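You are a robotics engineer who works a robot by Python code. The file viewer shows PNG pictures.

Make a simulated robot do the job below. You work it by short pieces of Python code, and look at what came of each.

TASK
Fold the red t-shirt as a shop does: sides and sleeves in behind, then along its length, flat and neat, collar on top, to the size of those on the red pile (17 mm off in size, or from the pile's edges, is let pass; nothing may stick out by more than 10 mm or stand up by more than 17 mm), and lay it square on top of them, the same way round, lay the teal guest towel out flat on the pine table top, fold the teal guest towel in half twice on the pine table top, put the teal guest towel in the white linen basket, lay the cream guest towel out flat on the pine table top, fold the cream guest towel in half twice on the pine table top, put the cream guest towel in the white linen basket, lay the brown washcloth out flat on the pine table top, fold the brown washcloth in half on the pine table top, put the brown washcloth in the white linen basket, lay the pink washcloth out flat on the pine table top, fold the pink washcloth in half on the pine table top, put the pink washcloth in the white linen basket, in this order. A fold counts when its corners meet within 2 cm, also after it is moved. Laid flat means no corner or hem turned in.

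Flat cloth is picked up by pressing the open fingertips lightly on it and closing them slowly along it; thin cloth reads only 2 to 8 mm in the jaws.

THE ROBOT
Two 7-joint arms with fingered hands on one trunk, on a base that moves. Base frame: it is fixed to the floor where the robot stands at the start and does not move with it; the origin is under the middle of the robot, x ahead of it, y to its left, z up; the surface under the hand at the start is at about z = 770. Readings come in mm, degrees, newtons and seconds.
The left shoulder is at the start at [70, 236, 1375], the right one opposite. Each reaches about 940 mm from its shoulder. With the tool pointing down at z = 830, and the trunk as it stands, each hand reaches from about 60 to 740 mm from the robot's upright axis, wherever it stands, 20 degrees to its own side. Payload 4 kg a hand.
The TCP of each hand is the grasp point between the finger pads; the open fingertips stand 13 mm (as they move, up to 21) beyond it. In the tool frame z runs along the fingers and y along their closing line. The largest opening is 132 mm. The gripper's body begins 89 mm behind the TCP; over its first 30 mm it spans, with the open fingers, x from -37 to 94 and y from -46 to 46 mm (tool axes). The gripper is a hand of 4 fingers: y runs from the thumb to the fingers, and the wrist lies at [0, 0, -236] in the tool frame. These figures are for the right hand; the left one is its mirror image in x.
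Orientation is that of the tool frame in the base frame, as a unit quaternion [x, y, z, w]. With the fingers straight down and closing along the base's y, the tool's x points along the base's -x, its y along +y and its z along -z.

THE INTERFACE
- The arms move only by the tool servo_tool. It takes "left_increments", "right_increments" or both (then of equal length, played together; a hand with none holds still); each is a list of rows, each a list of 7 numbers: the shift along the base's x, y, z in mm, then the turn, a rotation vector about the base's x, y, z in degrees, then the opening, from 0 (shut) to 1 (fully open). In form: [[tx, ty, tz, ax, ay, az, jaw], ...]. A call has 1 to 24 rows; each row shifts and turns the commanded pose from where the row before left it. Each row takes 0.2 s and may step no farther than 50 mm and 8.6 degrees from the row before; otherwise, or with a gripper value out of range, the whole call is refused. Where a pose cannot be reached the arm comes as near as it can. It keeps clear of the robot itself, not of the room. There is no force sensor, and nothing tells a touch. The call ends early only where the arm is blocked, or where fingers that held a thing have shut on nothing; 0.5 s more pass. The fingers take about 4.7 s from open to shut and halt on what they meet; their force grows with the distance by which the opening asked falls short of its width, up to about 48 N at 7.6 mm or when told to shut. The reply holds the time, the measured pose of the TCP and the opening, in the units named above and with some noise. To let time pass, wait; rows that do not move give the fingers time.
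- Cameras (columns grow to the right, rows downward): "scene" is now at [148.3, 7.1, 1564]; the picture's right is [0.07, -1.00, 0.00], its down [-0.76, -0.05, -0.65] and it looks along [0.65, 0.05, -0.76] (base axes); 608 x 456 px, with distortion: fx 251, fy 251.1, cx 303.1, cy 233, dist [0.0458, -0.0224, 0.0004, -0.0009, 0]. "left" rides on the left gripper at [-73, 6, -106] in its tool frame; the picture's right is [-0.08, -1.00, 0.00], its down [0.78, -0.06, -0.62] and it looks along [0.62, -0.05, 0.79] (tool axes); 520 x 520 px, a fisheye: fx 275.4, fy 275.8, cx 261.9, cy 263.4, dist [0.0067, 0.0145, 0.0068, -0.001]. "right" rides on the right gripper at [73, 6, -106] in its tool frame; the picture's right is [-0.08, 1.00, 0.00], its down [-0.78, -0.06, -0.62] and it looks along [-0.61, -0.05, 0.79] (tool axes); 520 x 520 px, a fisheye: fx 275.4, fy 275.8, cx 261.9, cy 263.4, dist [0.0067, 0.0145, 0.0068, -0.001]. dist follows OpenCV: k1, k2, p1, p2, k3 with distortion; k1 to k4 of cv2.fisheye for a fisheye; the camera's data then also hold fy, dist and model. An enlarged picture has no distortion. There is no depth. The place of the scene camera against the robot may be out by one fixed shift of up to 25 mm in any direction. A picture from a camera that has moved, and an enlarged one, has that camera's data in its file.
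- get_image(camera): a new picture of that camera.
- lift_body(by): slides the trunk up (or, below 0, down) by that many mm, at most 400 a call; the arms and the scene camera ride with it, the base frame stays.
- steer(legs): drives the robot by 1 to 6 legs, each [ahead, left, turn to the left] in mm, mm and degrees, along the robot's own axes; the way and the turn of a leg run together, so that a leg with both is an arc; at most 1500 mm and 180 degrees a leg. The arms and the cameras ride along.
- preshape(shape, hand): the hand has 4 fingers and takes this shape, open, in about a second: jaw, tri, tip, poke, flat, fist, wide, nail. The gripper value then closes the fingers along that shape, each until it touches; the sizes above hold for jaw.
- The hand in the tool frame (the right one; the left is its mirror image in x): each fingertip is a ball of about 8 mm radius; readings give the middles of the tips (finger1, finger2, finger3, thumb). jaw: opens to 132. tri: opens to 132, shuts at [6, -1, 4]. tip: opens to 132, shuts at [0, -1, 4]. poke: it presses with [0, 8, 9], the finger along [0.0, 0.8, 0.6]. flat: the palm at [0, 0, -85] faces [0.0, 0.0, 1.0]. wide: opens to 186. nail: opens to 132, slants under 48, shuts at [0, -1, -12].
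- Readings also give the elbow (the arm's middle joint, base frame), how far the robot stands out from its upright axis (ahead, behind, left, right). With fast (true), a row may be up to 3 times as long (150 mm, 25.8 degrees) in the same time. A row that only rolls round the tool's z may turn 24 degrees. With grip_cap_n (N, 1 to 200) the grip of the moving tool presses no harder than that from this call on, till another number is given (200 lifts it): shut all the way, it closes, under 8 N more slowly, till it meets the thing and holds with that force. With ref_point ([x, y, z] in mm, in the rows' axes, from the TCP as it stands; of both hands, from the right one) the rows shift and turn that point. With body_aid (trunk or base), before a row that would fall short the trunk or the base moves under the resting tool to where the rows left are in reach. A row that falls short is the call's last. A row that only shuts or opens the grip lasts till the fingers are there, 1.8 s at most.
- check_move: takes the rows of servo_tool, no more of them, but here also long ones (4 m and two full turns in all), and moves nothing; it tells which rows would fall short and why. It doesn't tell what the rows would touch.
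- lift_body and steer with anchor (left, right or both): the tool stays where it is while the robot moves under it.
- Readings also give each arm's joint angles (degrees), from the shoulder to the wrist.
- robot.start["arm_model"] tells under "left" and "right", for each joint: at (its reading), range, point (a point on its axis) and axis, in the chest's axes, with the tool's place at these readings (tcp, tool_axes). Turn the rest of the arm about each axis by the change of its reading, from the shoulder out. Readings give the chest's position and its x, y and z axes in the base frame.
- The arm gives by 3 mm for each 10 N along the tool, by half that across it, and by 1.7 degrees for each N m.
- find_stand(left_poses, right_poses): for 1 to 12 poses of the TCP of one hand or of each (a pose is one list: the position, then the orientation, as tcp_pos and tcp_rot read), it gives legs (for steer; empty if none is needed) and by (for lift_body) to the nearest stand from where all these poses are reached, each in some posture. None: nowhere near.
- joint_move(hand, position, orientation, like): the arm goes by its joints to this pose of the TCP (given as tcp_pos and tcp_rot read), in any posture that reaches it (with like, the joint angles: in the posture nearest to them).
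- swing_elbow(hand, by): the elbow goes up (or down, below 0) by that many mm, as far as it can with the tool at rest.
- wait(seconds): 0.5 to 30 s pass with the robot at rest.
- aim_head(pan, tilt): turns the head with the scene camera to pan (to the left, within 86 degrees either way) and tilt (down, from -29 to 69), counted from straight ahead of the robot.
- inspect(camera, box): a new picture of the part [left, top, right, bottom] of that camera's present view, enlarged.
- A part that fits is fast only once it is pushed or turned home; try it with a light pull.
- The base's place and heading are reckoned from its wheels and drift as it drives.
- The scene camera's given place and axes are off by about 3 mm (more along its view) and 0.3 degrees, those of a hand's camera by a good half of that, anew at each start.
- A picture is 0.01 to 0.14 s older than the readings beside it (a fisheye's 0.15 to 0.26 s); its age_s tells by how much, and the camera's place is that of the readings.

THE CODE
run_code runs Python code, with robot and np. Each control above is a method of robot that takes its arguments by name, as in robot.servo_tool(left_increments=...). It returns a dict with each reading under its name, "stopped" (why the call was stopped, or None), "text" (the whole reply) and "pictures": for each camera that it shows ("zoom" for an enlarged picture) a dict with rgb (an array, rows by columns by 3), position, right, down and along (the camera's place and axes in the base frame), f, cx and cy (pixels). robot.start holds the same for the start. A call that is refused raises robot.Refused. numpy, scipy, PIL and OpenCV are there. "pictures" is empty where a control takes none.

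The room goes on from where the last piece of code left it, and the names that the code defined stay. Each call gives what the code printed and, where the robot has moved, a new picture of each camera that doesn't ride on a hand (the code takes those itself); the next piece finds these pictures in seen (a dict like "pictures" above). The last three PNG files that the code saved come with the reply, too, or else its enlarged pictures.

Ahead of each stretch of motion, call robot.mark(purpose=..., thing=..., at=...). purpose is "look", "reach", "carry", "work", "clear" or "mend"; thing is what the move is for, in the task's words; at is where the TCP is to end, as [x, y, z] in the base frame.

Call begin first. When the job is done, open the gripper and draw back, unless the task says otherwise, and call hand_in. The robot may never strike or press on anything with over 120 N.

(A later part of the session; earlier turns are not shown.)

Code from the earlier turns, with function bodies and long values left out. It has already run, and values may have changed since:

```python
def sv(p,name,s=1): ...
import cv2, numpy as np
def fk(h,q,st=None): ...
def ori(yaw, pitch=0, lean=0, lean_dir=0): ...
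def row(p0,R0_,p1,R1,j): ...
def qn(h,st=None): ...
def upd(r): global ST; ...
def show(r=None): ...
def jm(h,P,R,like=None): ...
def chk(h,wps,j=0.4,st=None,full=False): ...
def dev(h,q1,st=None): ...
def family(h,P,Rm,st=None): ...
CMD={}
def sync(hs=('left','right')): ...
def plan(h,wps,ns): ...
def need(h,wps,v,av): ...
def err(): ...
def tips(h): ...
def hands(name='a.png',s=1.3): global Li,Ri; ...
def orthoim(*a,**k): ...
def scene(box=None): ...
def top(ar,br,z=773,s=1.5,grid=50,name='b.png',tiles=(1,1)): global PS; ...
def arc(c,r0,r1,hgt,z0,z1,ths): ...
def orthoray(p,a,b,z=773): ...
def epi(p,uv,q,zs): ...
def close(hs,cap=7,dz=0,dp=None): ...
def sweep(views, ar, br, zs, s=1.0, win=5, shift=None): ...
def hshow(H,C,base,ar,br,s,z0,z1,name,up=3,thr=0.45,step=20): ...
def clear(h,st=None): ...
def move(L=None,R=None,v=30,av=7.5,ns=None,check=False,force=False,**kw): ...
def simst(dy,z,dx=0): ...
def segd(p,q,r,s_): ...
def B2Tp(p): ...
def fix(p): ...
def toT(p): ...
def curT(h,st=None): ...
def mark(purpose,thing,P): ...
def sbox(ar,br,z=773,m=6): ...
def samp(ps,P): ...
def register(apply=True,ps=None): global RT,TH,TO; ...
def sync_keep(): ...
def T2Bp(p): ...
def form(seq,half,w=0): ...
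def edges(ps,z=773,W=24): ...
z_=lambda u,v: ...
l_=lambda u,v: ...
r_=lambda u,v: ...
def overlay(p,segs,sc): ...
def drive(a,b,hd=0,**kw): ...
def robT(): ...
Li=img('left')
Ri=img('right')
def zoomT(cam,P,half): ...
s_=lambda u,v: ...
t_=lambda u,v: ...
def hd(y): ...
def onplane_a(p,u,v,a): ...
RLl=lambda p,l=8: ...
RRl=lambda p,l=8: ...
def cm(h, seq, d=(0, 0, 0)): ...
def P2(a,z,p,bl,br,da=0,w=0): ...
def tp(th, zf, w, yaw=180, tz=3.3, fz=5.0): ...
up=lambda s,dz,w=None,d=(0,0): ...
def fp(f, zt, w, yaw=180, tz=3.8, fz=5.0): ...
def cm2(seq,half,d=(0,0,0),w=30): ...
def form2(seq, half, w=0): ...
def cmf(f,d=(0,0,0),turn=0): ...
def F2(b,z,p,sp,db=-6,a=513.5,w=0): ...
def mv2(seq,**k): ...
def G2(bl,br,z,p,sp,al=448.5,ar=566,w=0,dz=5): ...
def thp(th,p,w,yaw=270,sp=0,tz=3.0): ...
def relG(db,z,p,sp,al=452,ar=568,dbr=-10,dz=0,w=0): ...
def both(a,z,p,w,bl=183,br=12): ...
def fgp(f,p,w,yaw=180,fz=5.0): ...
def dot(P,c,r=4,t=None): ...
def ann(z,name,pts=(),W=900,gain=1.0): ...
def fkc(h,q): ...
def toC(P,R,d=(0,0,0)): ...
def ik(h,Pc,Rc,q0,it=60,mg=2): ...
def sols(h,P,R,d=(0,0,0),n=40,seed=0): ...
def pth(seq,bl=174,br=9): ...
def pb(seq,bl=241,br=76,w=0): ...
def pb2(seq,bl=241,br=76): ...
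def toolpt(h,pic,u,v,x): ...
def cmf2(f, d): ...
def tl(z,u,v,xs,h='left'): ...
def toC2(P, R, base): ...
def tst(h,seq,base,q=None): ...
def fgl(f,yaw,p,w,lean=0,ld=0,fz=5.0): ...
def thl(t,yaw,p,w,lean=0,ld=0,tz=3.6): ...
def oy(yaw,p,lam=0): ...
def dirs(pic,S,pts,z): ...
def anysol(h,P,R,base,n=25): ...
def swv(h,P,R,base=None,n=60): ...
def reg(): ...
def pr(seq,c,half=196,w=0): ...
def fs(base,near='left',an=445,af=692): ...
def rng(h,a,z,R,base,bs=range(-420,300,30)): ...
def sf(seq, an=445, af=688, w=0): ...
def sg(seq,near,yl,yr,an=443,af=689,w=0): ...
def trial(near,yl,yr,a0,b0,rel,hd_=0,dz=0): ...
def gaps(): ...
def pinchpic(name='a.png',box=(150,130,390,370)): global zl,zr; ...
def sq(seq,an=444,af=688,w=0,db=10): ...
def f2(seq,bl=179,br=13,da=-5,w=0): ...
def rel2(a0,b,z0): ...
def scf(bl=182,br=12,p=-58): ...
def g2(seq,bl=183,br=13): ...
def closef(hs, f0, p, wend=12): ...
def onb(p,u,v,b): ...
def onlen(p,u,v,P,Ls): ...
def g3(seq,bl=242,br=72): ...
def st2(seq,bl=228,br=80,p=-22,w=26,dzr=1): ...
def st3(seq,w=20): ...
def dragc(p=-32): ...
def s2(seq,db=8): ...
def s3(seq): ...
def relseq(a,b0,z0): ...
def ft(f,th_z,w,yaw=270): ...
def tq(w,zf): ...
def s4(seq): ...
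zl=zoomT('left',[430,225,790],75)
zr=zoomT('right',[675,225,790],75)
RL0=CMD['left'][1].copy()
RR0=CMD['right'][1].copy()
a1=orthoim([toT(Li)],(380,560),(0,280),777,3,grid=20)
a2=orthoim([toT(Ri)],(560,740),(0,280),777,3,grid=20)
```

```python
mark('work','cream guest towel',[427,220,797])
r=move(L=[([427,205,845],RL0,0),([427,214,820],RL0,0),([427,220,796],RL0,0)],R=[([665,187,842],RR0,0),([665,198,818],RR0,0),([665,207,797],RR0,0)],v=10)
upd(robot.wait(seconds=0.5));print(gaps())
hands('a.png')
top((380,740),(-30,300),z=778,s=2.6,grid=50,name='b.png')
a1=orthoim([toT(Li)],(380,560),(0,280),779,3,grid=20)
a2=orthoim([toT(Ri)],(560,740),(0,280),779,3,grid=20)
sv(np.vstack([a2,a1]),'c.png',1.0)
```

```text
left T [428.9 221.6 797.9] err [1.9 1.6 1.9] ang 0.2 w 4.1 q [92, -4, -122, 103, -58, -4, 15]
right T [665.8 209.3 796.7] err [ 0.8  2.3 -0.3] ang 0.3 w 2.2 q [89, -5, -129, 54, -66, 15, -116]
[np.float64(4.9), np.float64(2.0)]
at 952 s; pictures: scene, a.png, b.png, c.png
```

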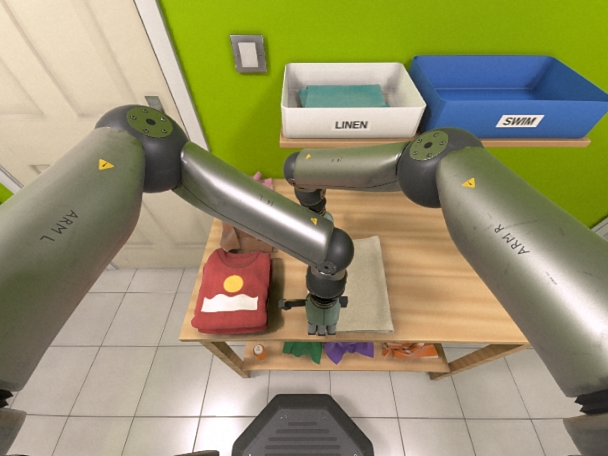

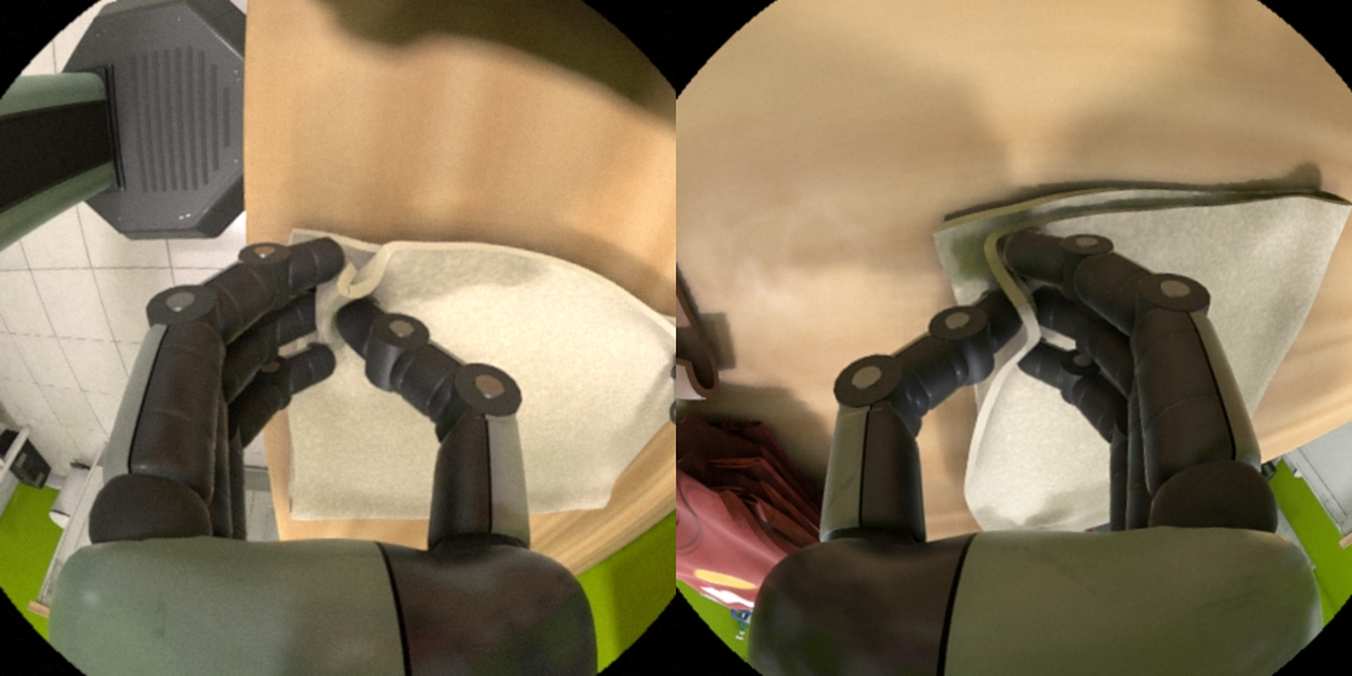

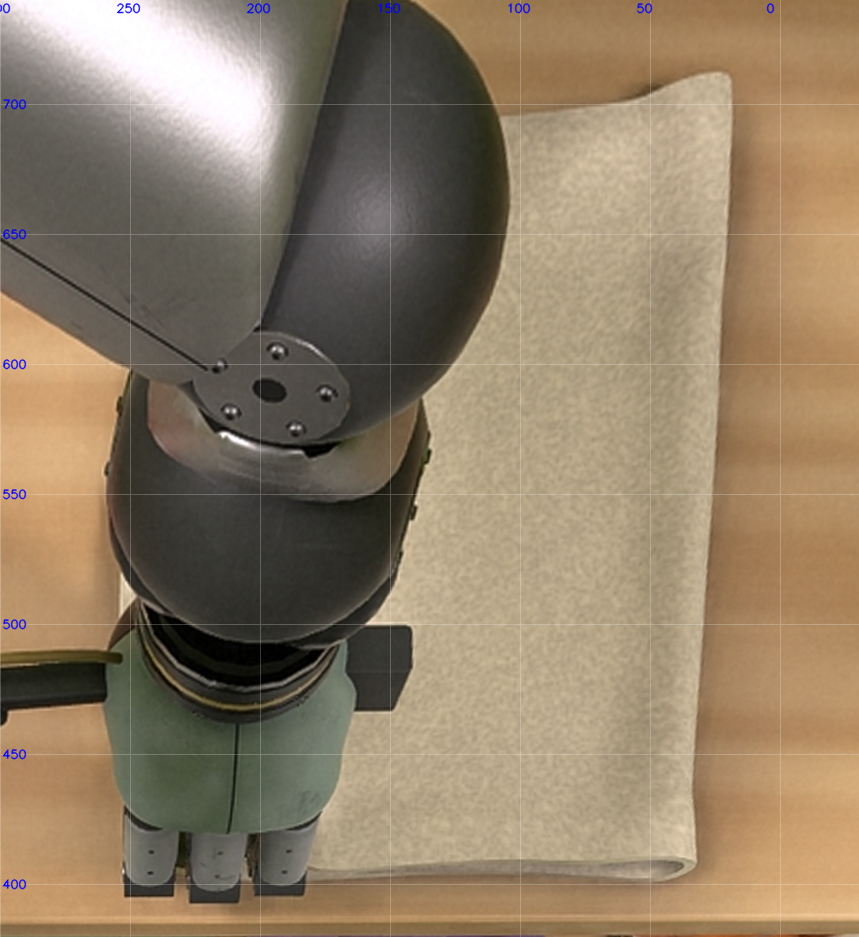

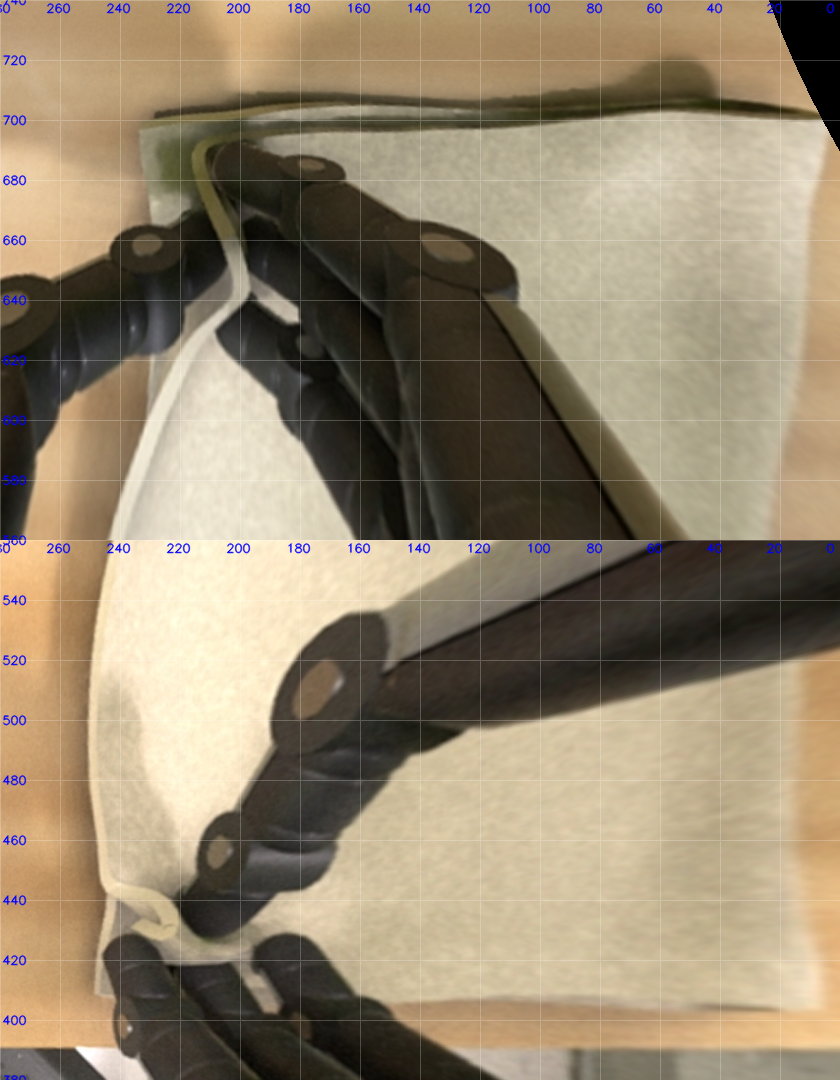

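```python
mark('clear','cream guest towel',[416,220,800])
Ls=[thl([437,220,794],180,0,16),thl([436,220,795],180,2,34)]
Rs=[fgp([665,196,794],8,16,270),fgp([665,197,795],2,36,270)]
r=move(L=Ls,R=Rs,v=8)
upd(robot.wait(seconds=0.6))
hands('a.png')
a1=orthoim([toT(Li)],(380,560),(140,280),779,4,grid=20)
a2=orthoim([toT(Ri)],(560,740),(140,280),779,4,grid=20)
sv(np.hstack([a1,a2]),'c.png',1.0)
```

```text
left T [412.  221.2 801. ] err [1.9 1.2 1.5] ang 0.1 w 32.9 q [92, -4, -122, 104, -58, -4, 16]
right T [666.2 225.6 798.2] err [ 1.2  2.5 -0.9] ang 0.3 w 32.6 q [89, 0, -124, 60, -61, 14, -116]
at 955 s; pictures: scene, a.png, c.png
```

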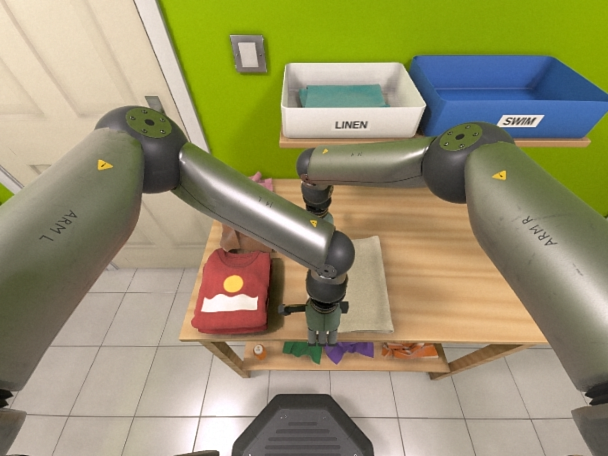

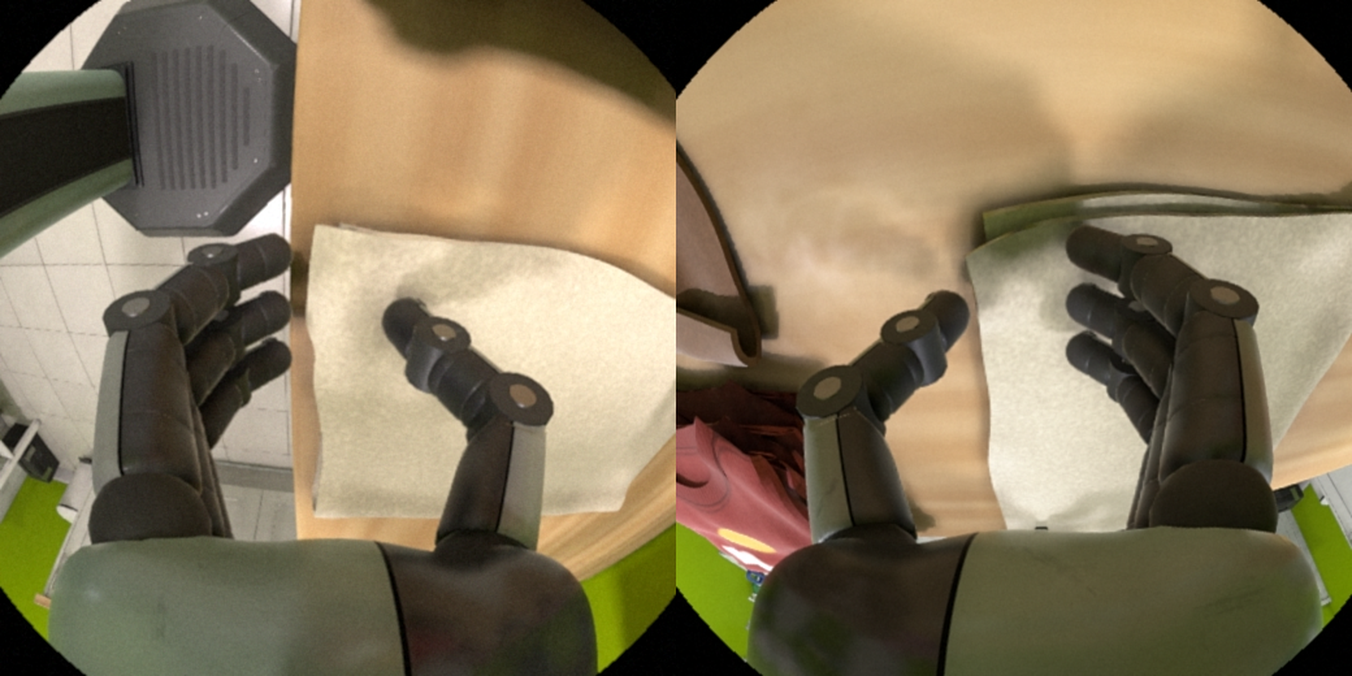

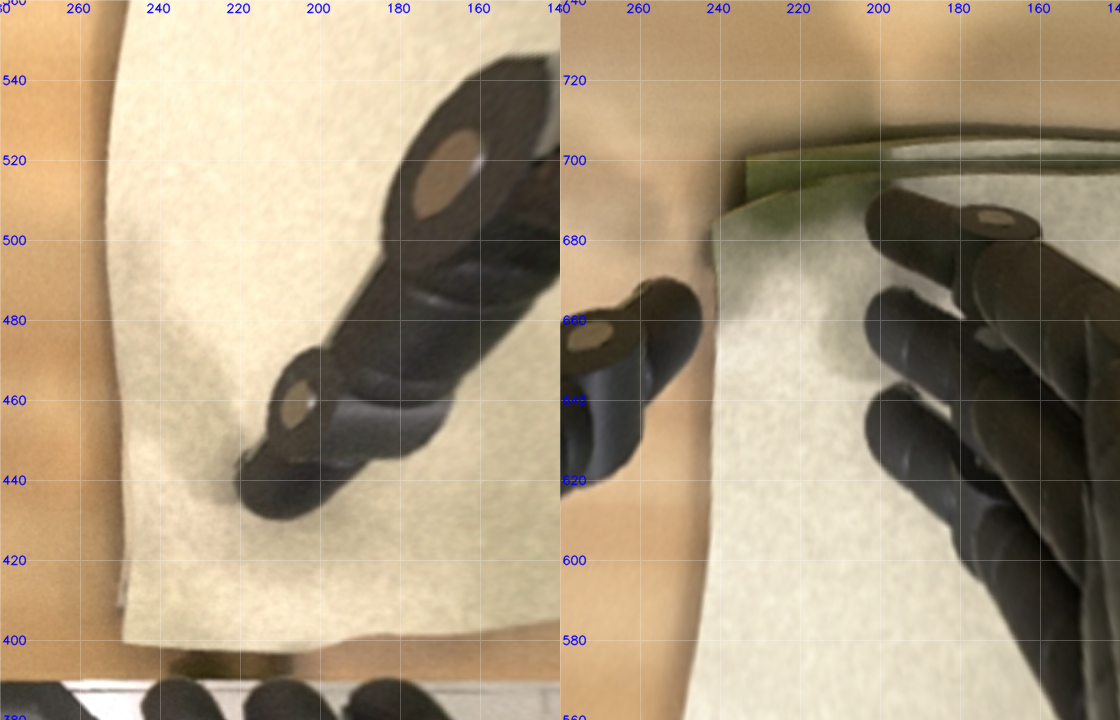

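```python
mark('clear','cream guest towel',[430,250,860])
r=move(L=[([412,221,825],ori(180,0),34),([440,262,865],ori(180,0),42)],R=[([665,224,822],ori(270,2),36),([655,205,865],ori(248,0),42)],v=20)
mark('reach','cream guest towel',[655,70,865])
drive(61,134,0)
show()
top((380,740),(-30,300),z=778,s=2.6,grid=50,name='b.png')
```

```text
left T [441.5 264.2 867.3] err [1.5 2.2 2.3] ang 0.4 w 40.7 q [101, 5, -118, 113, -60, 0, 15]
right T [657.  207.1 865.1] err [2.  2.1 0.1] ang 0.5 w 40.7 q [94, 10, -115, 72, -67, 10, -94]
leg [   2.6 -135.6   -0.5] stopped None now [ 61.1 131.6   0.2]
t 958.4 stopped None base [69.6, 131.5, -1.4] chest [75.2, 128.0, 1270.1]
left T [444.3 122.2 866.9] y [-1.0, 0.01, 0.01] z [-0.01, 0.0, -1.0] w 41.1 q [100.8, 4.8, -118.4, 112.8, -60.5, 0.0, 14.8] elb [ 481.1  369.5 1321.1]
right T [658.7  64.2 864.2] y [-0.38, -0.93, -0.0] z [0.01, -0.0, -1.0] w 41.1 q [93.8, 9.9, -115.3, 72.1, -67.3, 10.4, -94.2] elb [ 483.9 -134.7 1279.8]
at 958 s; pictures: scene, b.png
```

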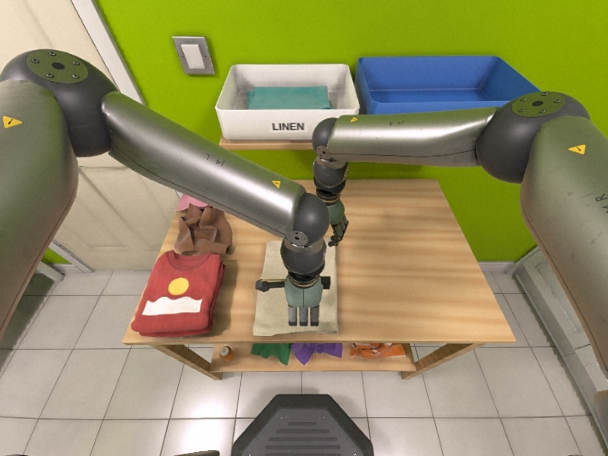

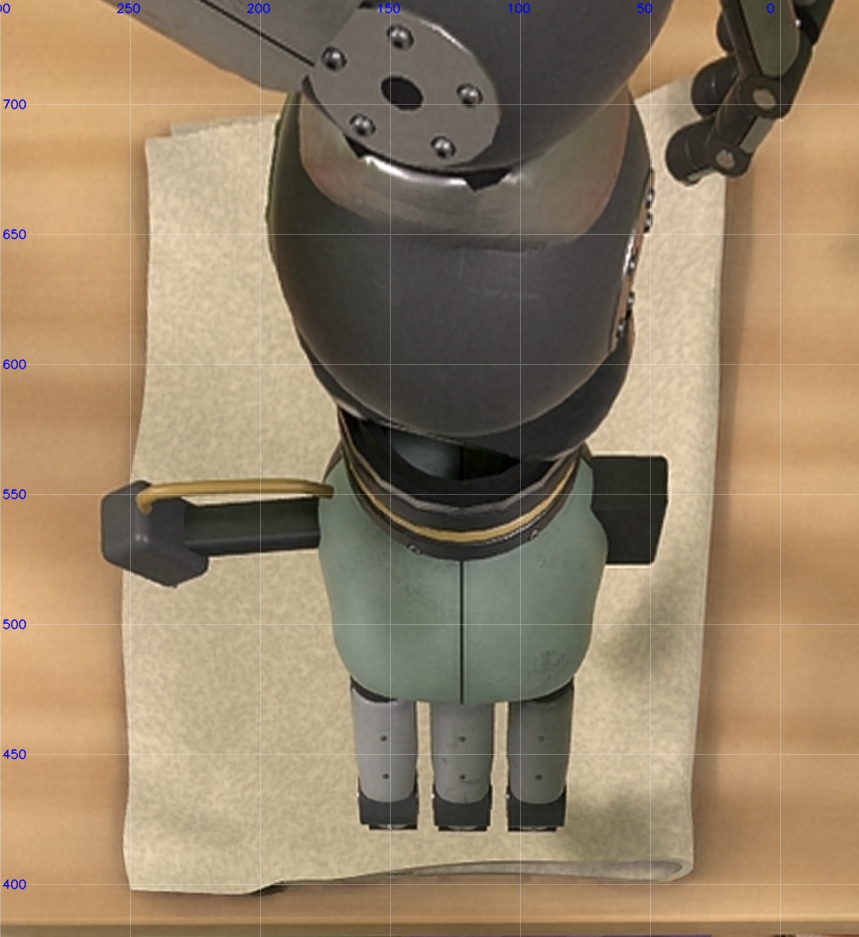

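```python
gl=tp([711,210,780],785,42);gr=tp([714,46,778.5],782.5,42)
print(gl[0],gr[0])
mark('reach','cream guest towel',gl[0])
L=[([560,200,865],ori(180,0),42),up(gl,32)];R=[([665,48,860],ori(212,0),42),up(gr,32)]
r=move(L=L,R=R,v=32)
hands('a.png')
a1=orthoim([toT(Li)],(620,740),(140,280),779,4,grid=20)
a2=orthoim([toT(Ri)],(620,740),(-10,130),779,4,grid=20)
sv(np.hstack([a1,a2]),'c.png',1.1)
top((380,740),(-30,300),z=778,s=2.6,grid=50,name='b.png')
```

```text
[681.6 210.  786.7] [684.5  46.  784.7]
left T [682.2 211.2 818.8] err [0.6 1.2 0.1] ang 0.1 w 41.1 q [90, 0, -128, 50, -63, 28, -36]
right T [685.2  48.1 817.2] err [0.7 2.1 0.5] ang 0.1 w 41.1 q [84, 2, -112, 45, -74, 15, -45]
at 961 s; pictures: scene, a.png, c.png, b.png
```

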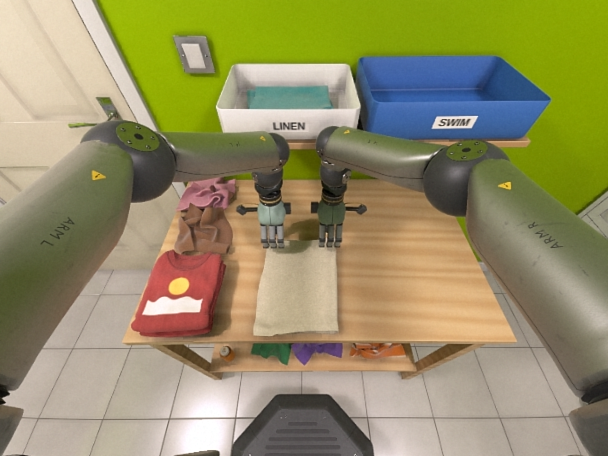

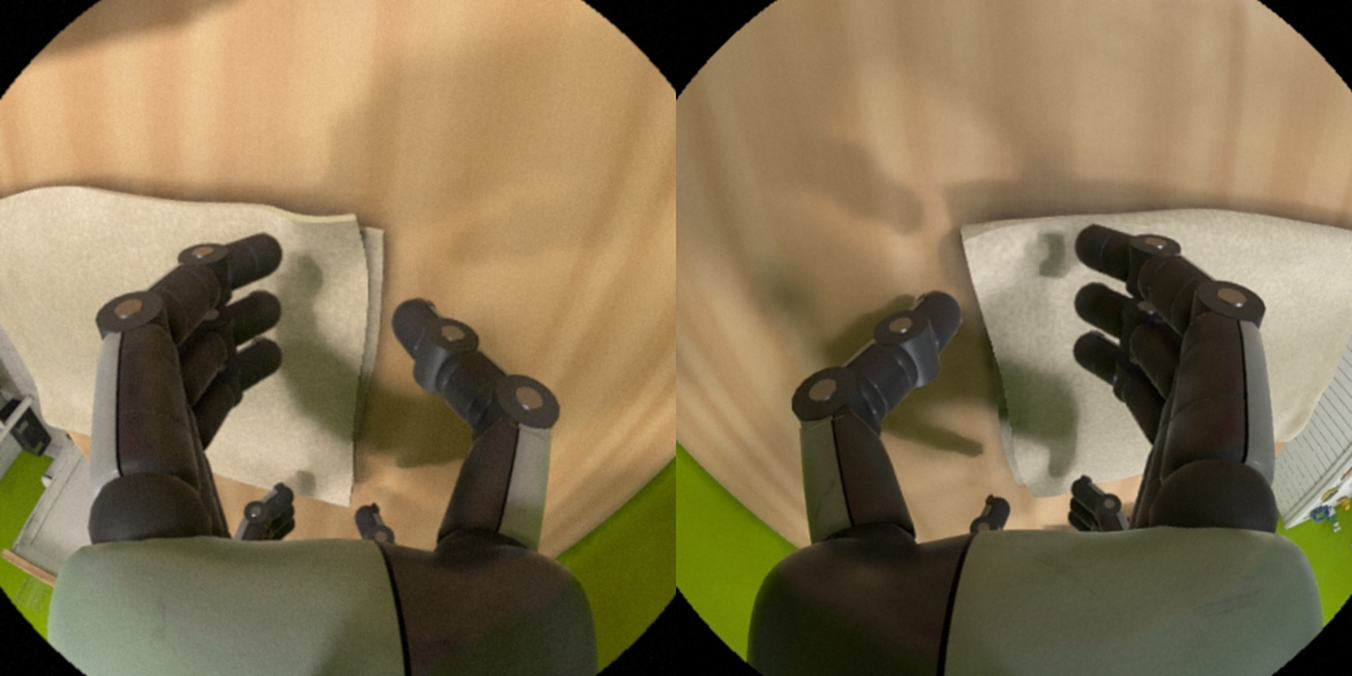

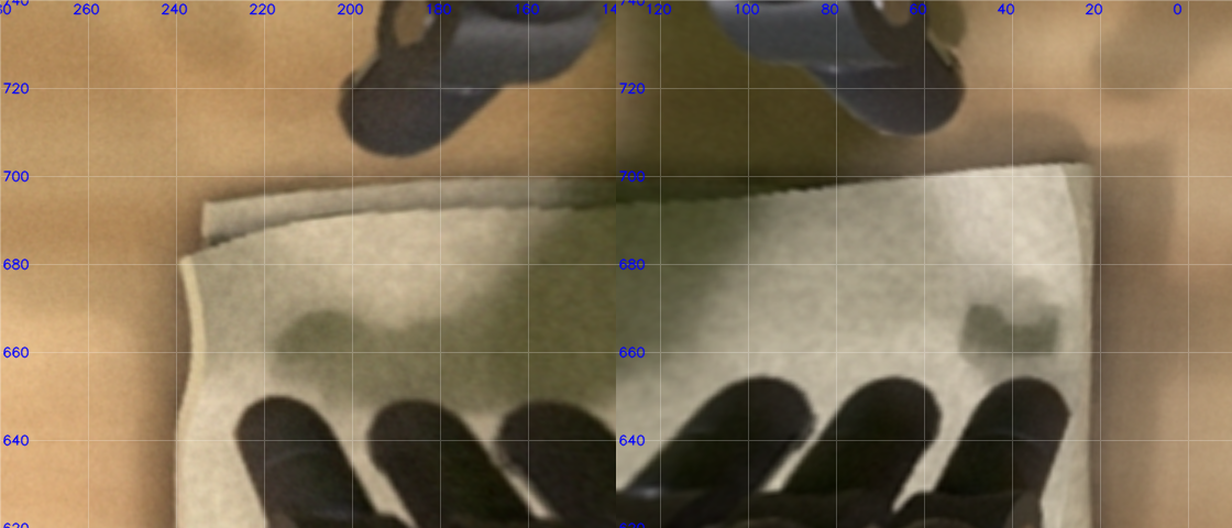

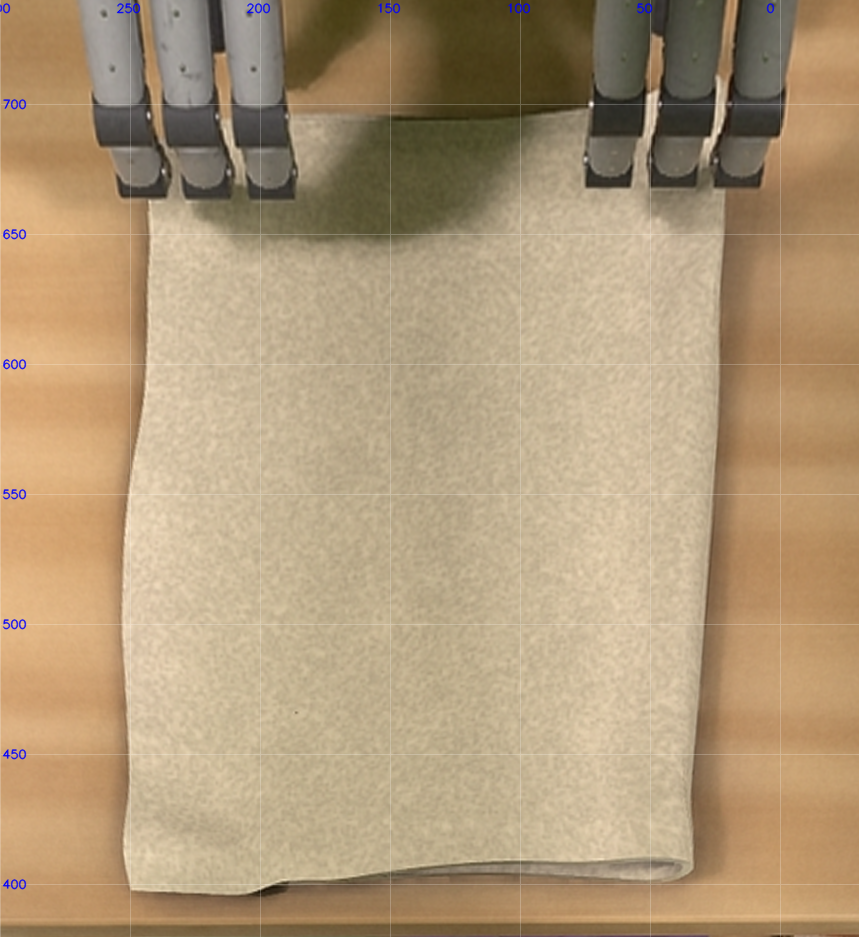

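```python
gl=tp([707,207,780],785,42);gr=tp([711,46.5,778.5],782.5,42)
mark('reach','cream guest towel',gl[0])
r=move(L=[up(gl,10),gl],R=[up(gr,10),gr],v=[14,6])
print(tips('left'),tips('right'))
close(['left','right'],dz=-1,dp=dict(left=(-11,0,0),right=(-11,0,0)))
print(gaps());hands('a.png');pinchpic('b.png')
```

```text
left T [679.3 208.  789.5] err [1.7 1.  2.8] ang 0.2 w 41.4 q [86, -1, -129, 47, -61, 27, -36]
right T [682.4  48.4 786.5] err [0.9 1.9 1.8] ang 0.1 w 41.1 q [81, 0, -114, 40, -71, 15, -47]
[[649.  230.6 786.4]
 [650.3 208.4 788.1]
 [650.9 184.8 788. ]
 [707.9 207.7 783.7]] [[653.1  25.1 784.2]
 [653.2  48.4 783.9]
 [652.8  71.7 784.2]
 [712.9  49.1 779.3]]
left T [667.7 207.9 788.2] err [1.1 0.9 2.5] ang 0.2 w 24.4 q [87, 0, -127, 51, -61, 25, -34]
right T [671.4  48.5 785.6] err [0.9 2.  1.9] ang 0.2 w 19.2 q [81, 3, -112, 46, -71, 12, -44]
left w 12.9 [[-23.4, 10.5, 3.9], [-0.1, 13.7, 2.9], [22.8, 12.7, 4.6], [0.6, -11.2, 2.4]]
right w 15.2 [[23.4, 14.4, 3.4], [0.1, 15.1, 3.6], [-23.1, 13.6, 3.9], [0.2, -12.6, 1.7]]
[np.float64(8.9), np.float64(11.7)]
at 968 s; pictures: scene, a.png, b.png
```

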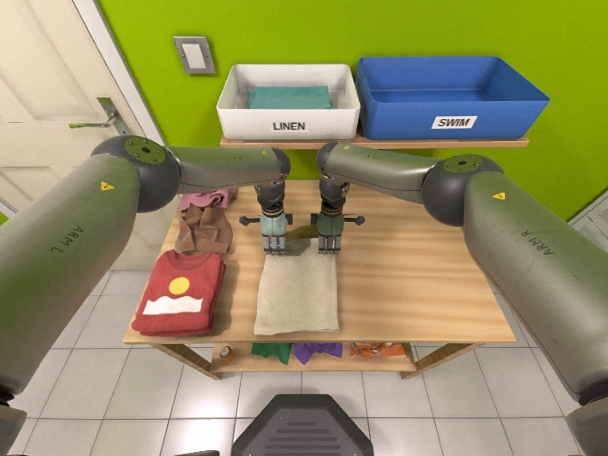

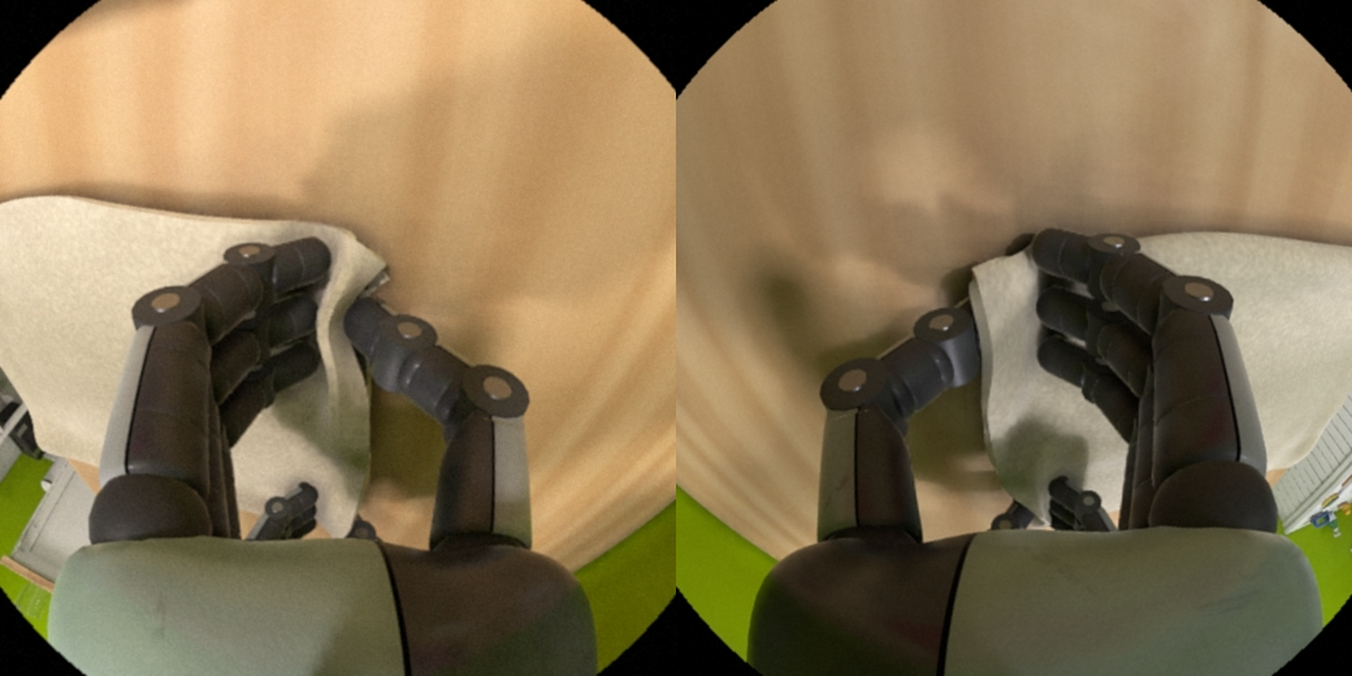

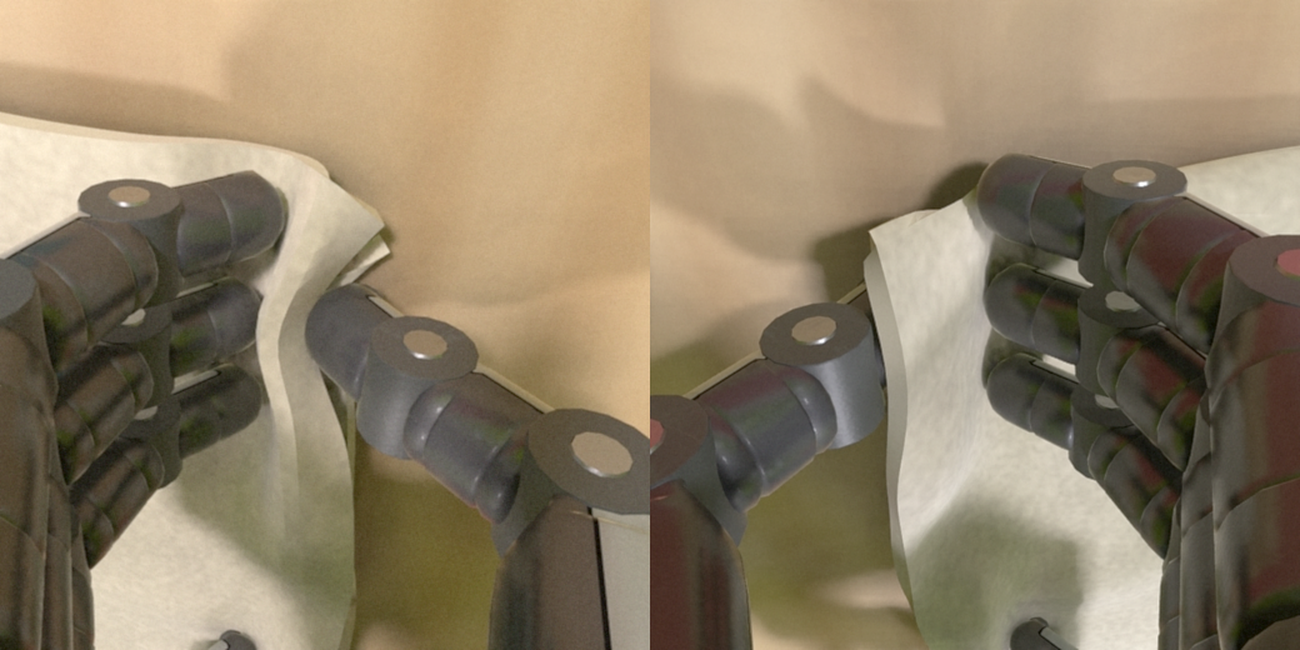

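```python
mark('work','cream guest towel',[445,210,800])
pl,prr=CMD['left'],CMD['right']
move(L=[(pl[0]+[0,0,5],pl[1],0)],R=[(prr[0]+[0,0,5],prr[1],0)],v=5)
upd(robot.wait(seconds=0.6))
s=f2([(664,808,4)],bl=207,br=46.5,da=4)
move(**s,v=9);upd(robot.wait(seconds=0.5))
print(gaps());hands('a.png');pinchpic('b.png')
```

```text
left T [667.7 207.2 790.7] err [1.1 0.2 0. ] ang 0.1 w 12.6 q [87, 1, -127, 52, -62, 24, -34]
right T [671.7  47.7 788.8] err [1.2 1.2 0.1] ang 0.1 w 13.7 q [81, 4, -112, 47, -71, 12, -44]
left T [664.6 207.4 808. ] err [ 0.6  0.4 -0. ] ang 0.1 w 10.7 q [90, 5, -124, 60, -61, 19, -30]
right T [668.7  47.9 808.3] err [0.7 1.4 0.3] ang 0.2 w 12.9 q [83, 7, -110, 55, -72, 9, -40]
[np.float64(6.5), np.float64(9.2)]
at 971 s; pictures: scene, a.png, b.png
```

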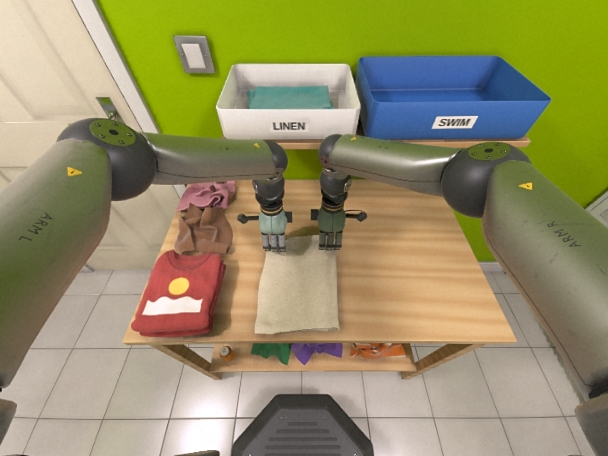

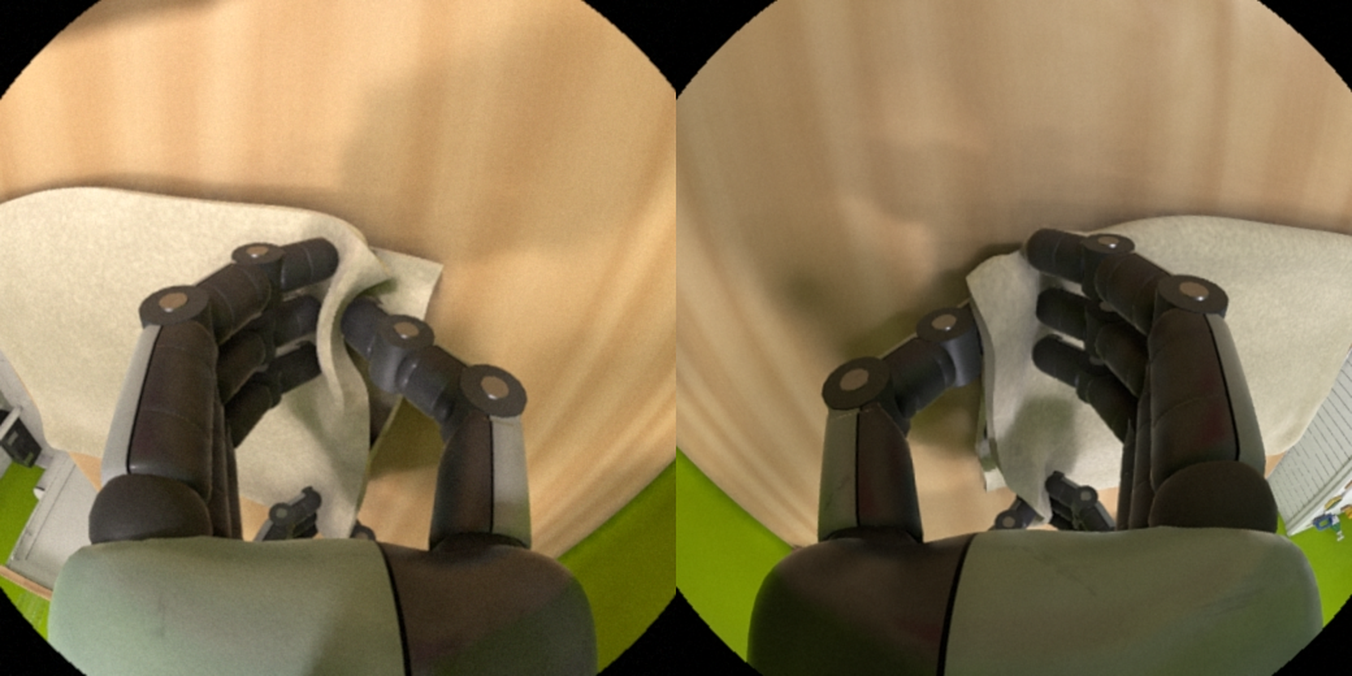

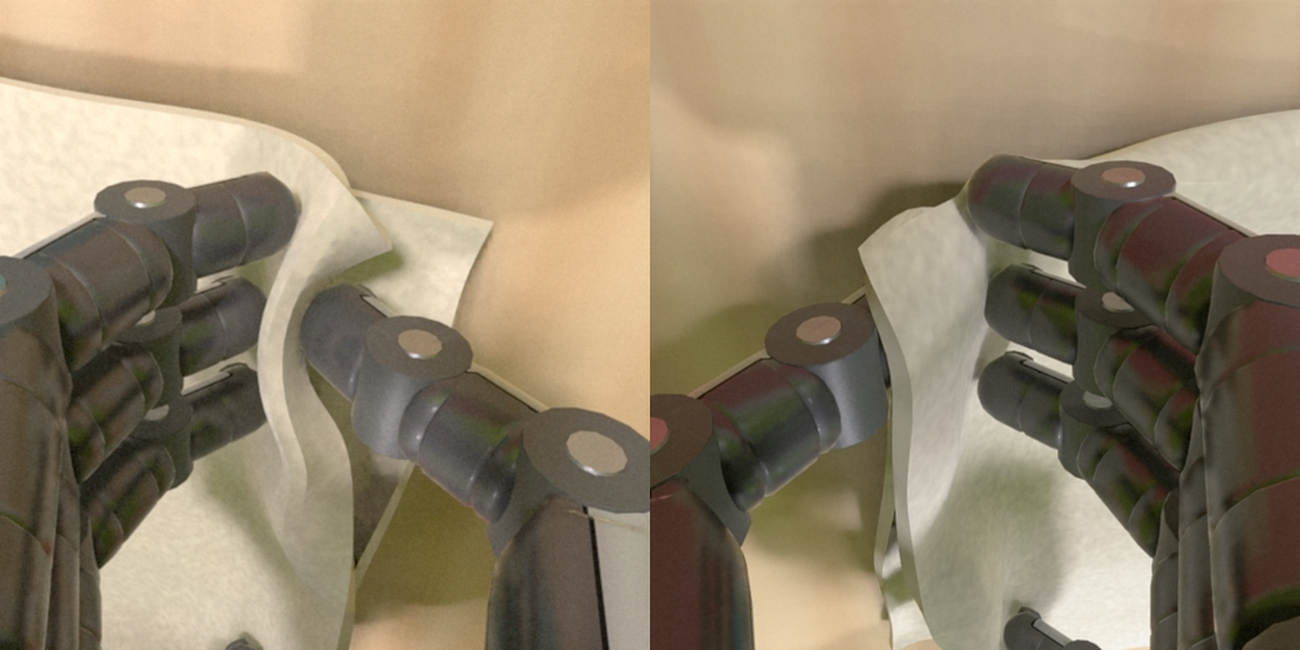

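```python
mark('mend','cream guest towel',[685,200,805])
L=[(np.array([669,207,795]),ori(180,4),0),fgp([657,207,794],4,22),fgp([656,204,800],6,50)]
R=[(np.array([668,46.5,810]),ori(180,4),0),(np.array([667,46.5,816]),ori(180,4),0),(np.array([663,46.5,826]),ori(180,4),0)]
move(L=L,R=R,v=8);upd(robot.wait(seconds=0.5))
print(gaps());hands('a.png');pinchpic('b.png',box=(110,110,410,410))
a1=orthoim([toT(Li)],(600,740),(0,280),777,3.5,grid=20)
a2=orthoim([toT(Ri)],(600,740),(0,280),777,3.5,grid=20)
sv(np.vstack([a1,a2]),'c.png',1.0)
```

```text
left T [689.8 204.9 800.5] err [ 0.4  0.9 -1. ] ang 0.2 w 48.5 q [87, -3, -129, 44, -62, 29, -37]
right T [664.4  47.9 826.3] err [1.4 1.4 0.3] ang 0.2 w 12.9 q [87, 8, -113, 60, -71, 12, -36]
[np.float64(51.0), np.float64(9.2)]
at 975 s; pictures: scene, a.png, b.png, c.png
```

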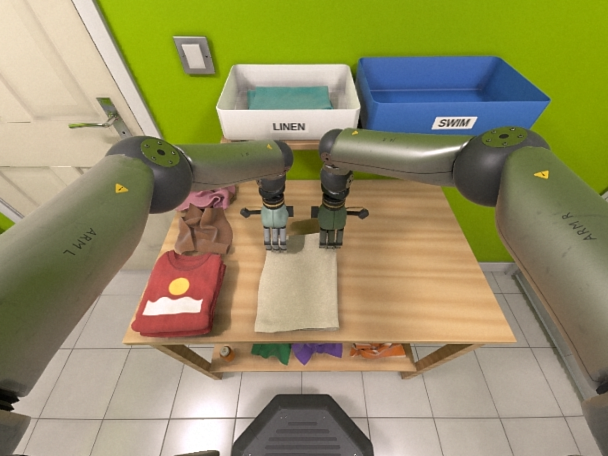

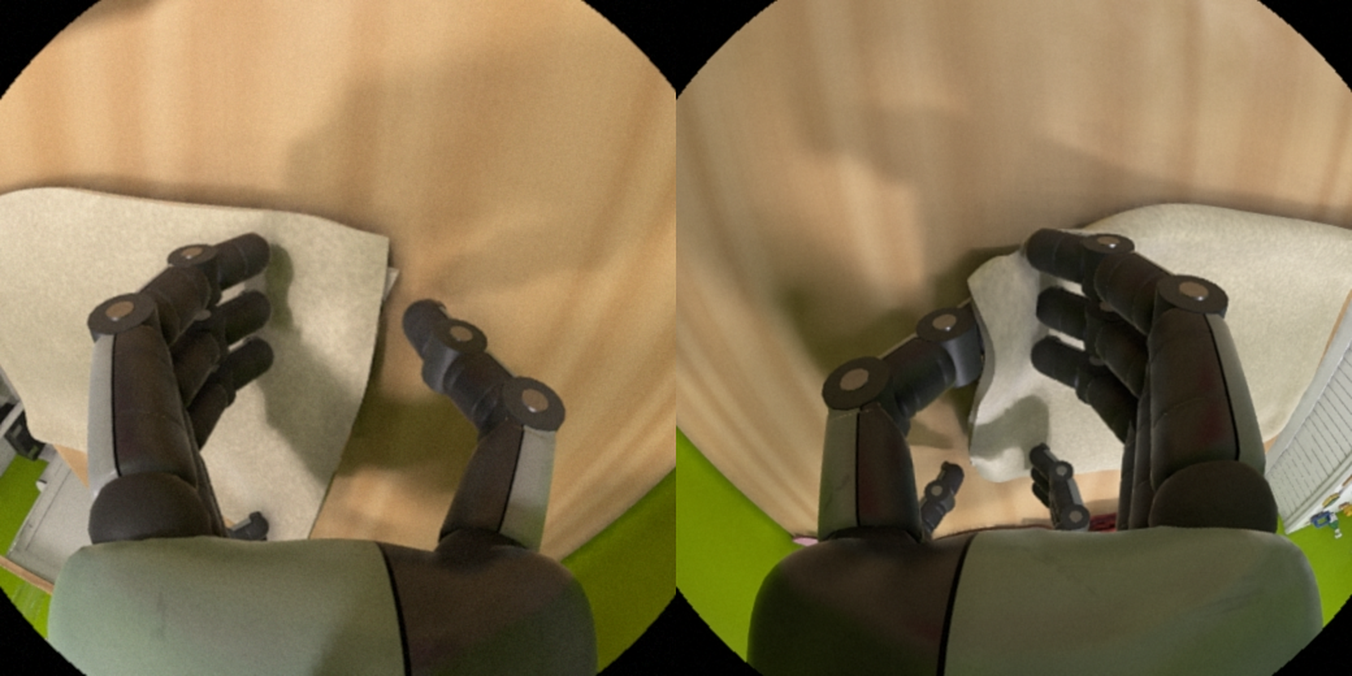

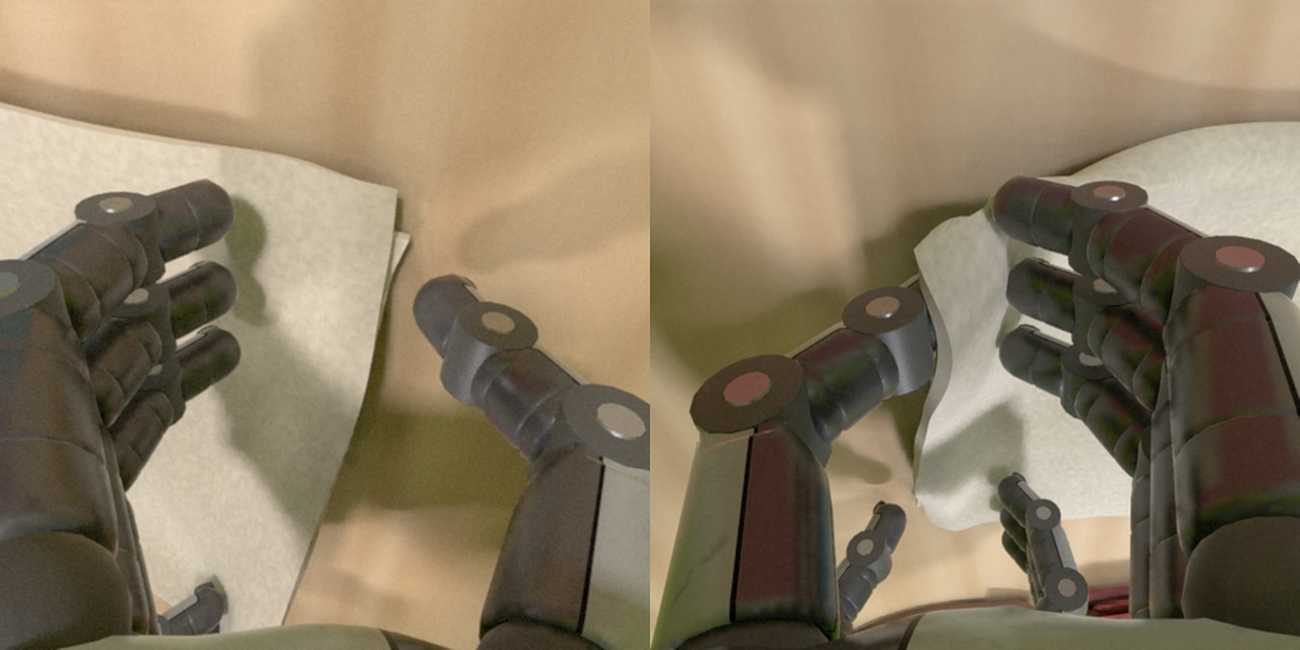

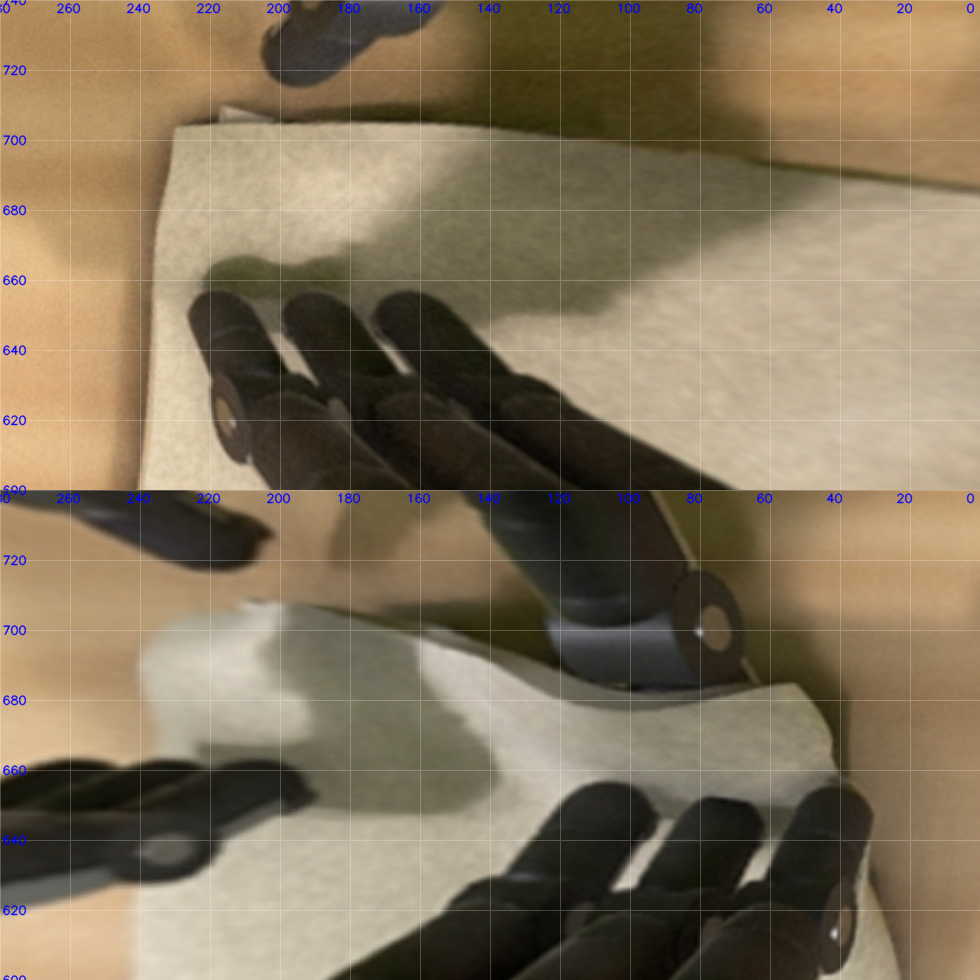

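```python
top((380,800),(-30,300),z=777,s=2.4,grid=20,name='b.png',tiles=(2,1))
print(toT(Li)['position'],toT(Ri)['position'],scene()['position']);print(tips('left'),tips('right'))
z=zoomT('left',[700,150,790],110);ann(z,'a.png',[([705,b,775],'red',str(b)) for b in range(60,240,20)]+[([700,b,795],'blue','') for b in range(60,240,20)],gain=1.5)
```

```text
[695.1 278.2 907.3] [665.9 -26.3 932.3] [ 211.8  123.9 1444.5]
[[657.9 227.8 798.9]
 [656.1 205.3 798. ]
 [656.9 181.4 798.6]
 [723.  204.5 793.1]] [[652.7  25.  823. ]
 [649.8  46.8 823.6]
 [653.1  71.  822.8]
 [675.1  47.7 824. ]]
at 975 s; pictures: b.png, a.png
```

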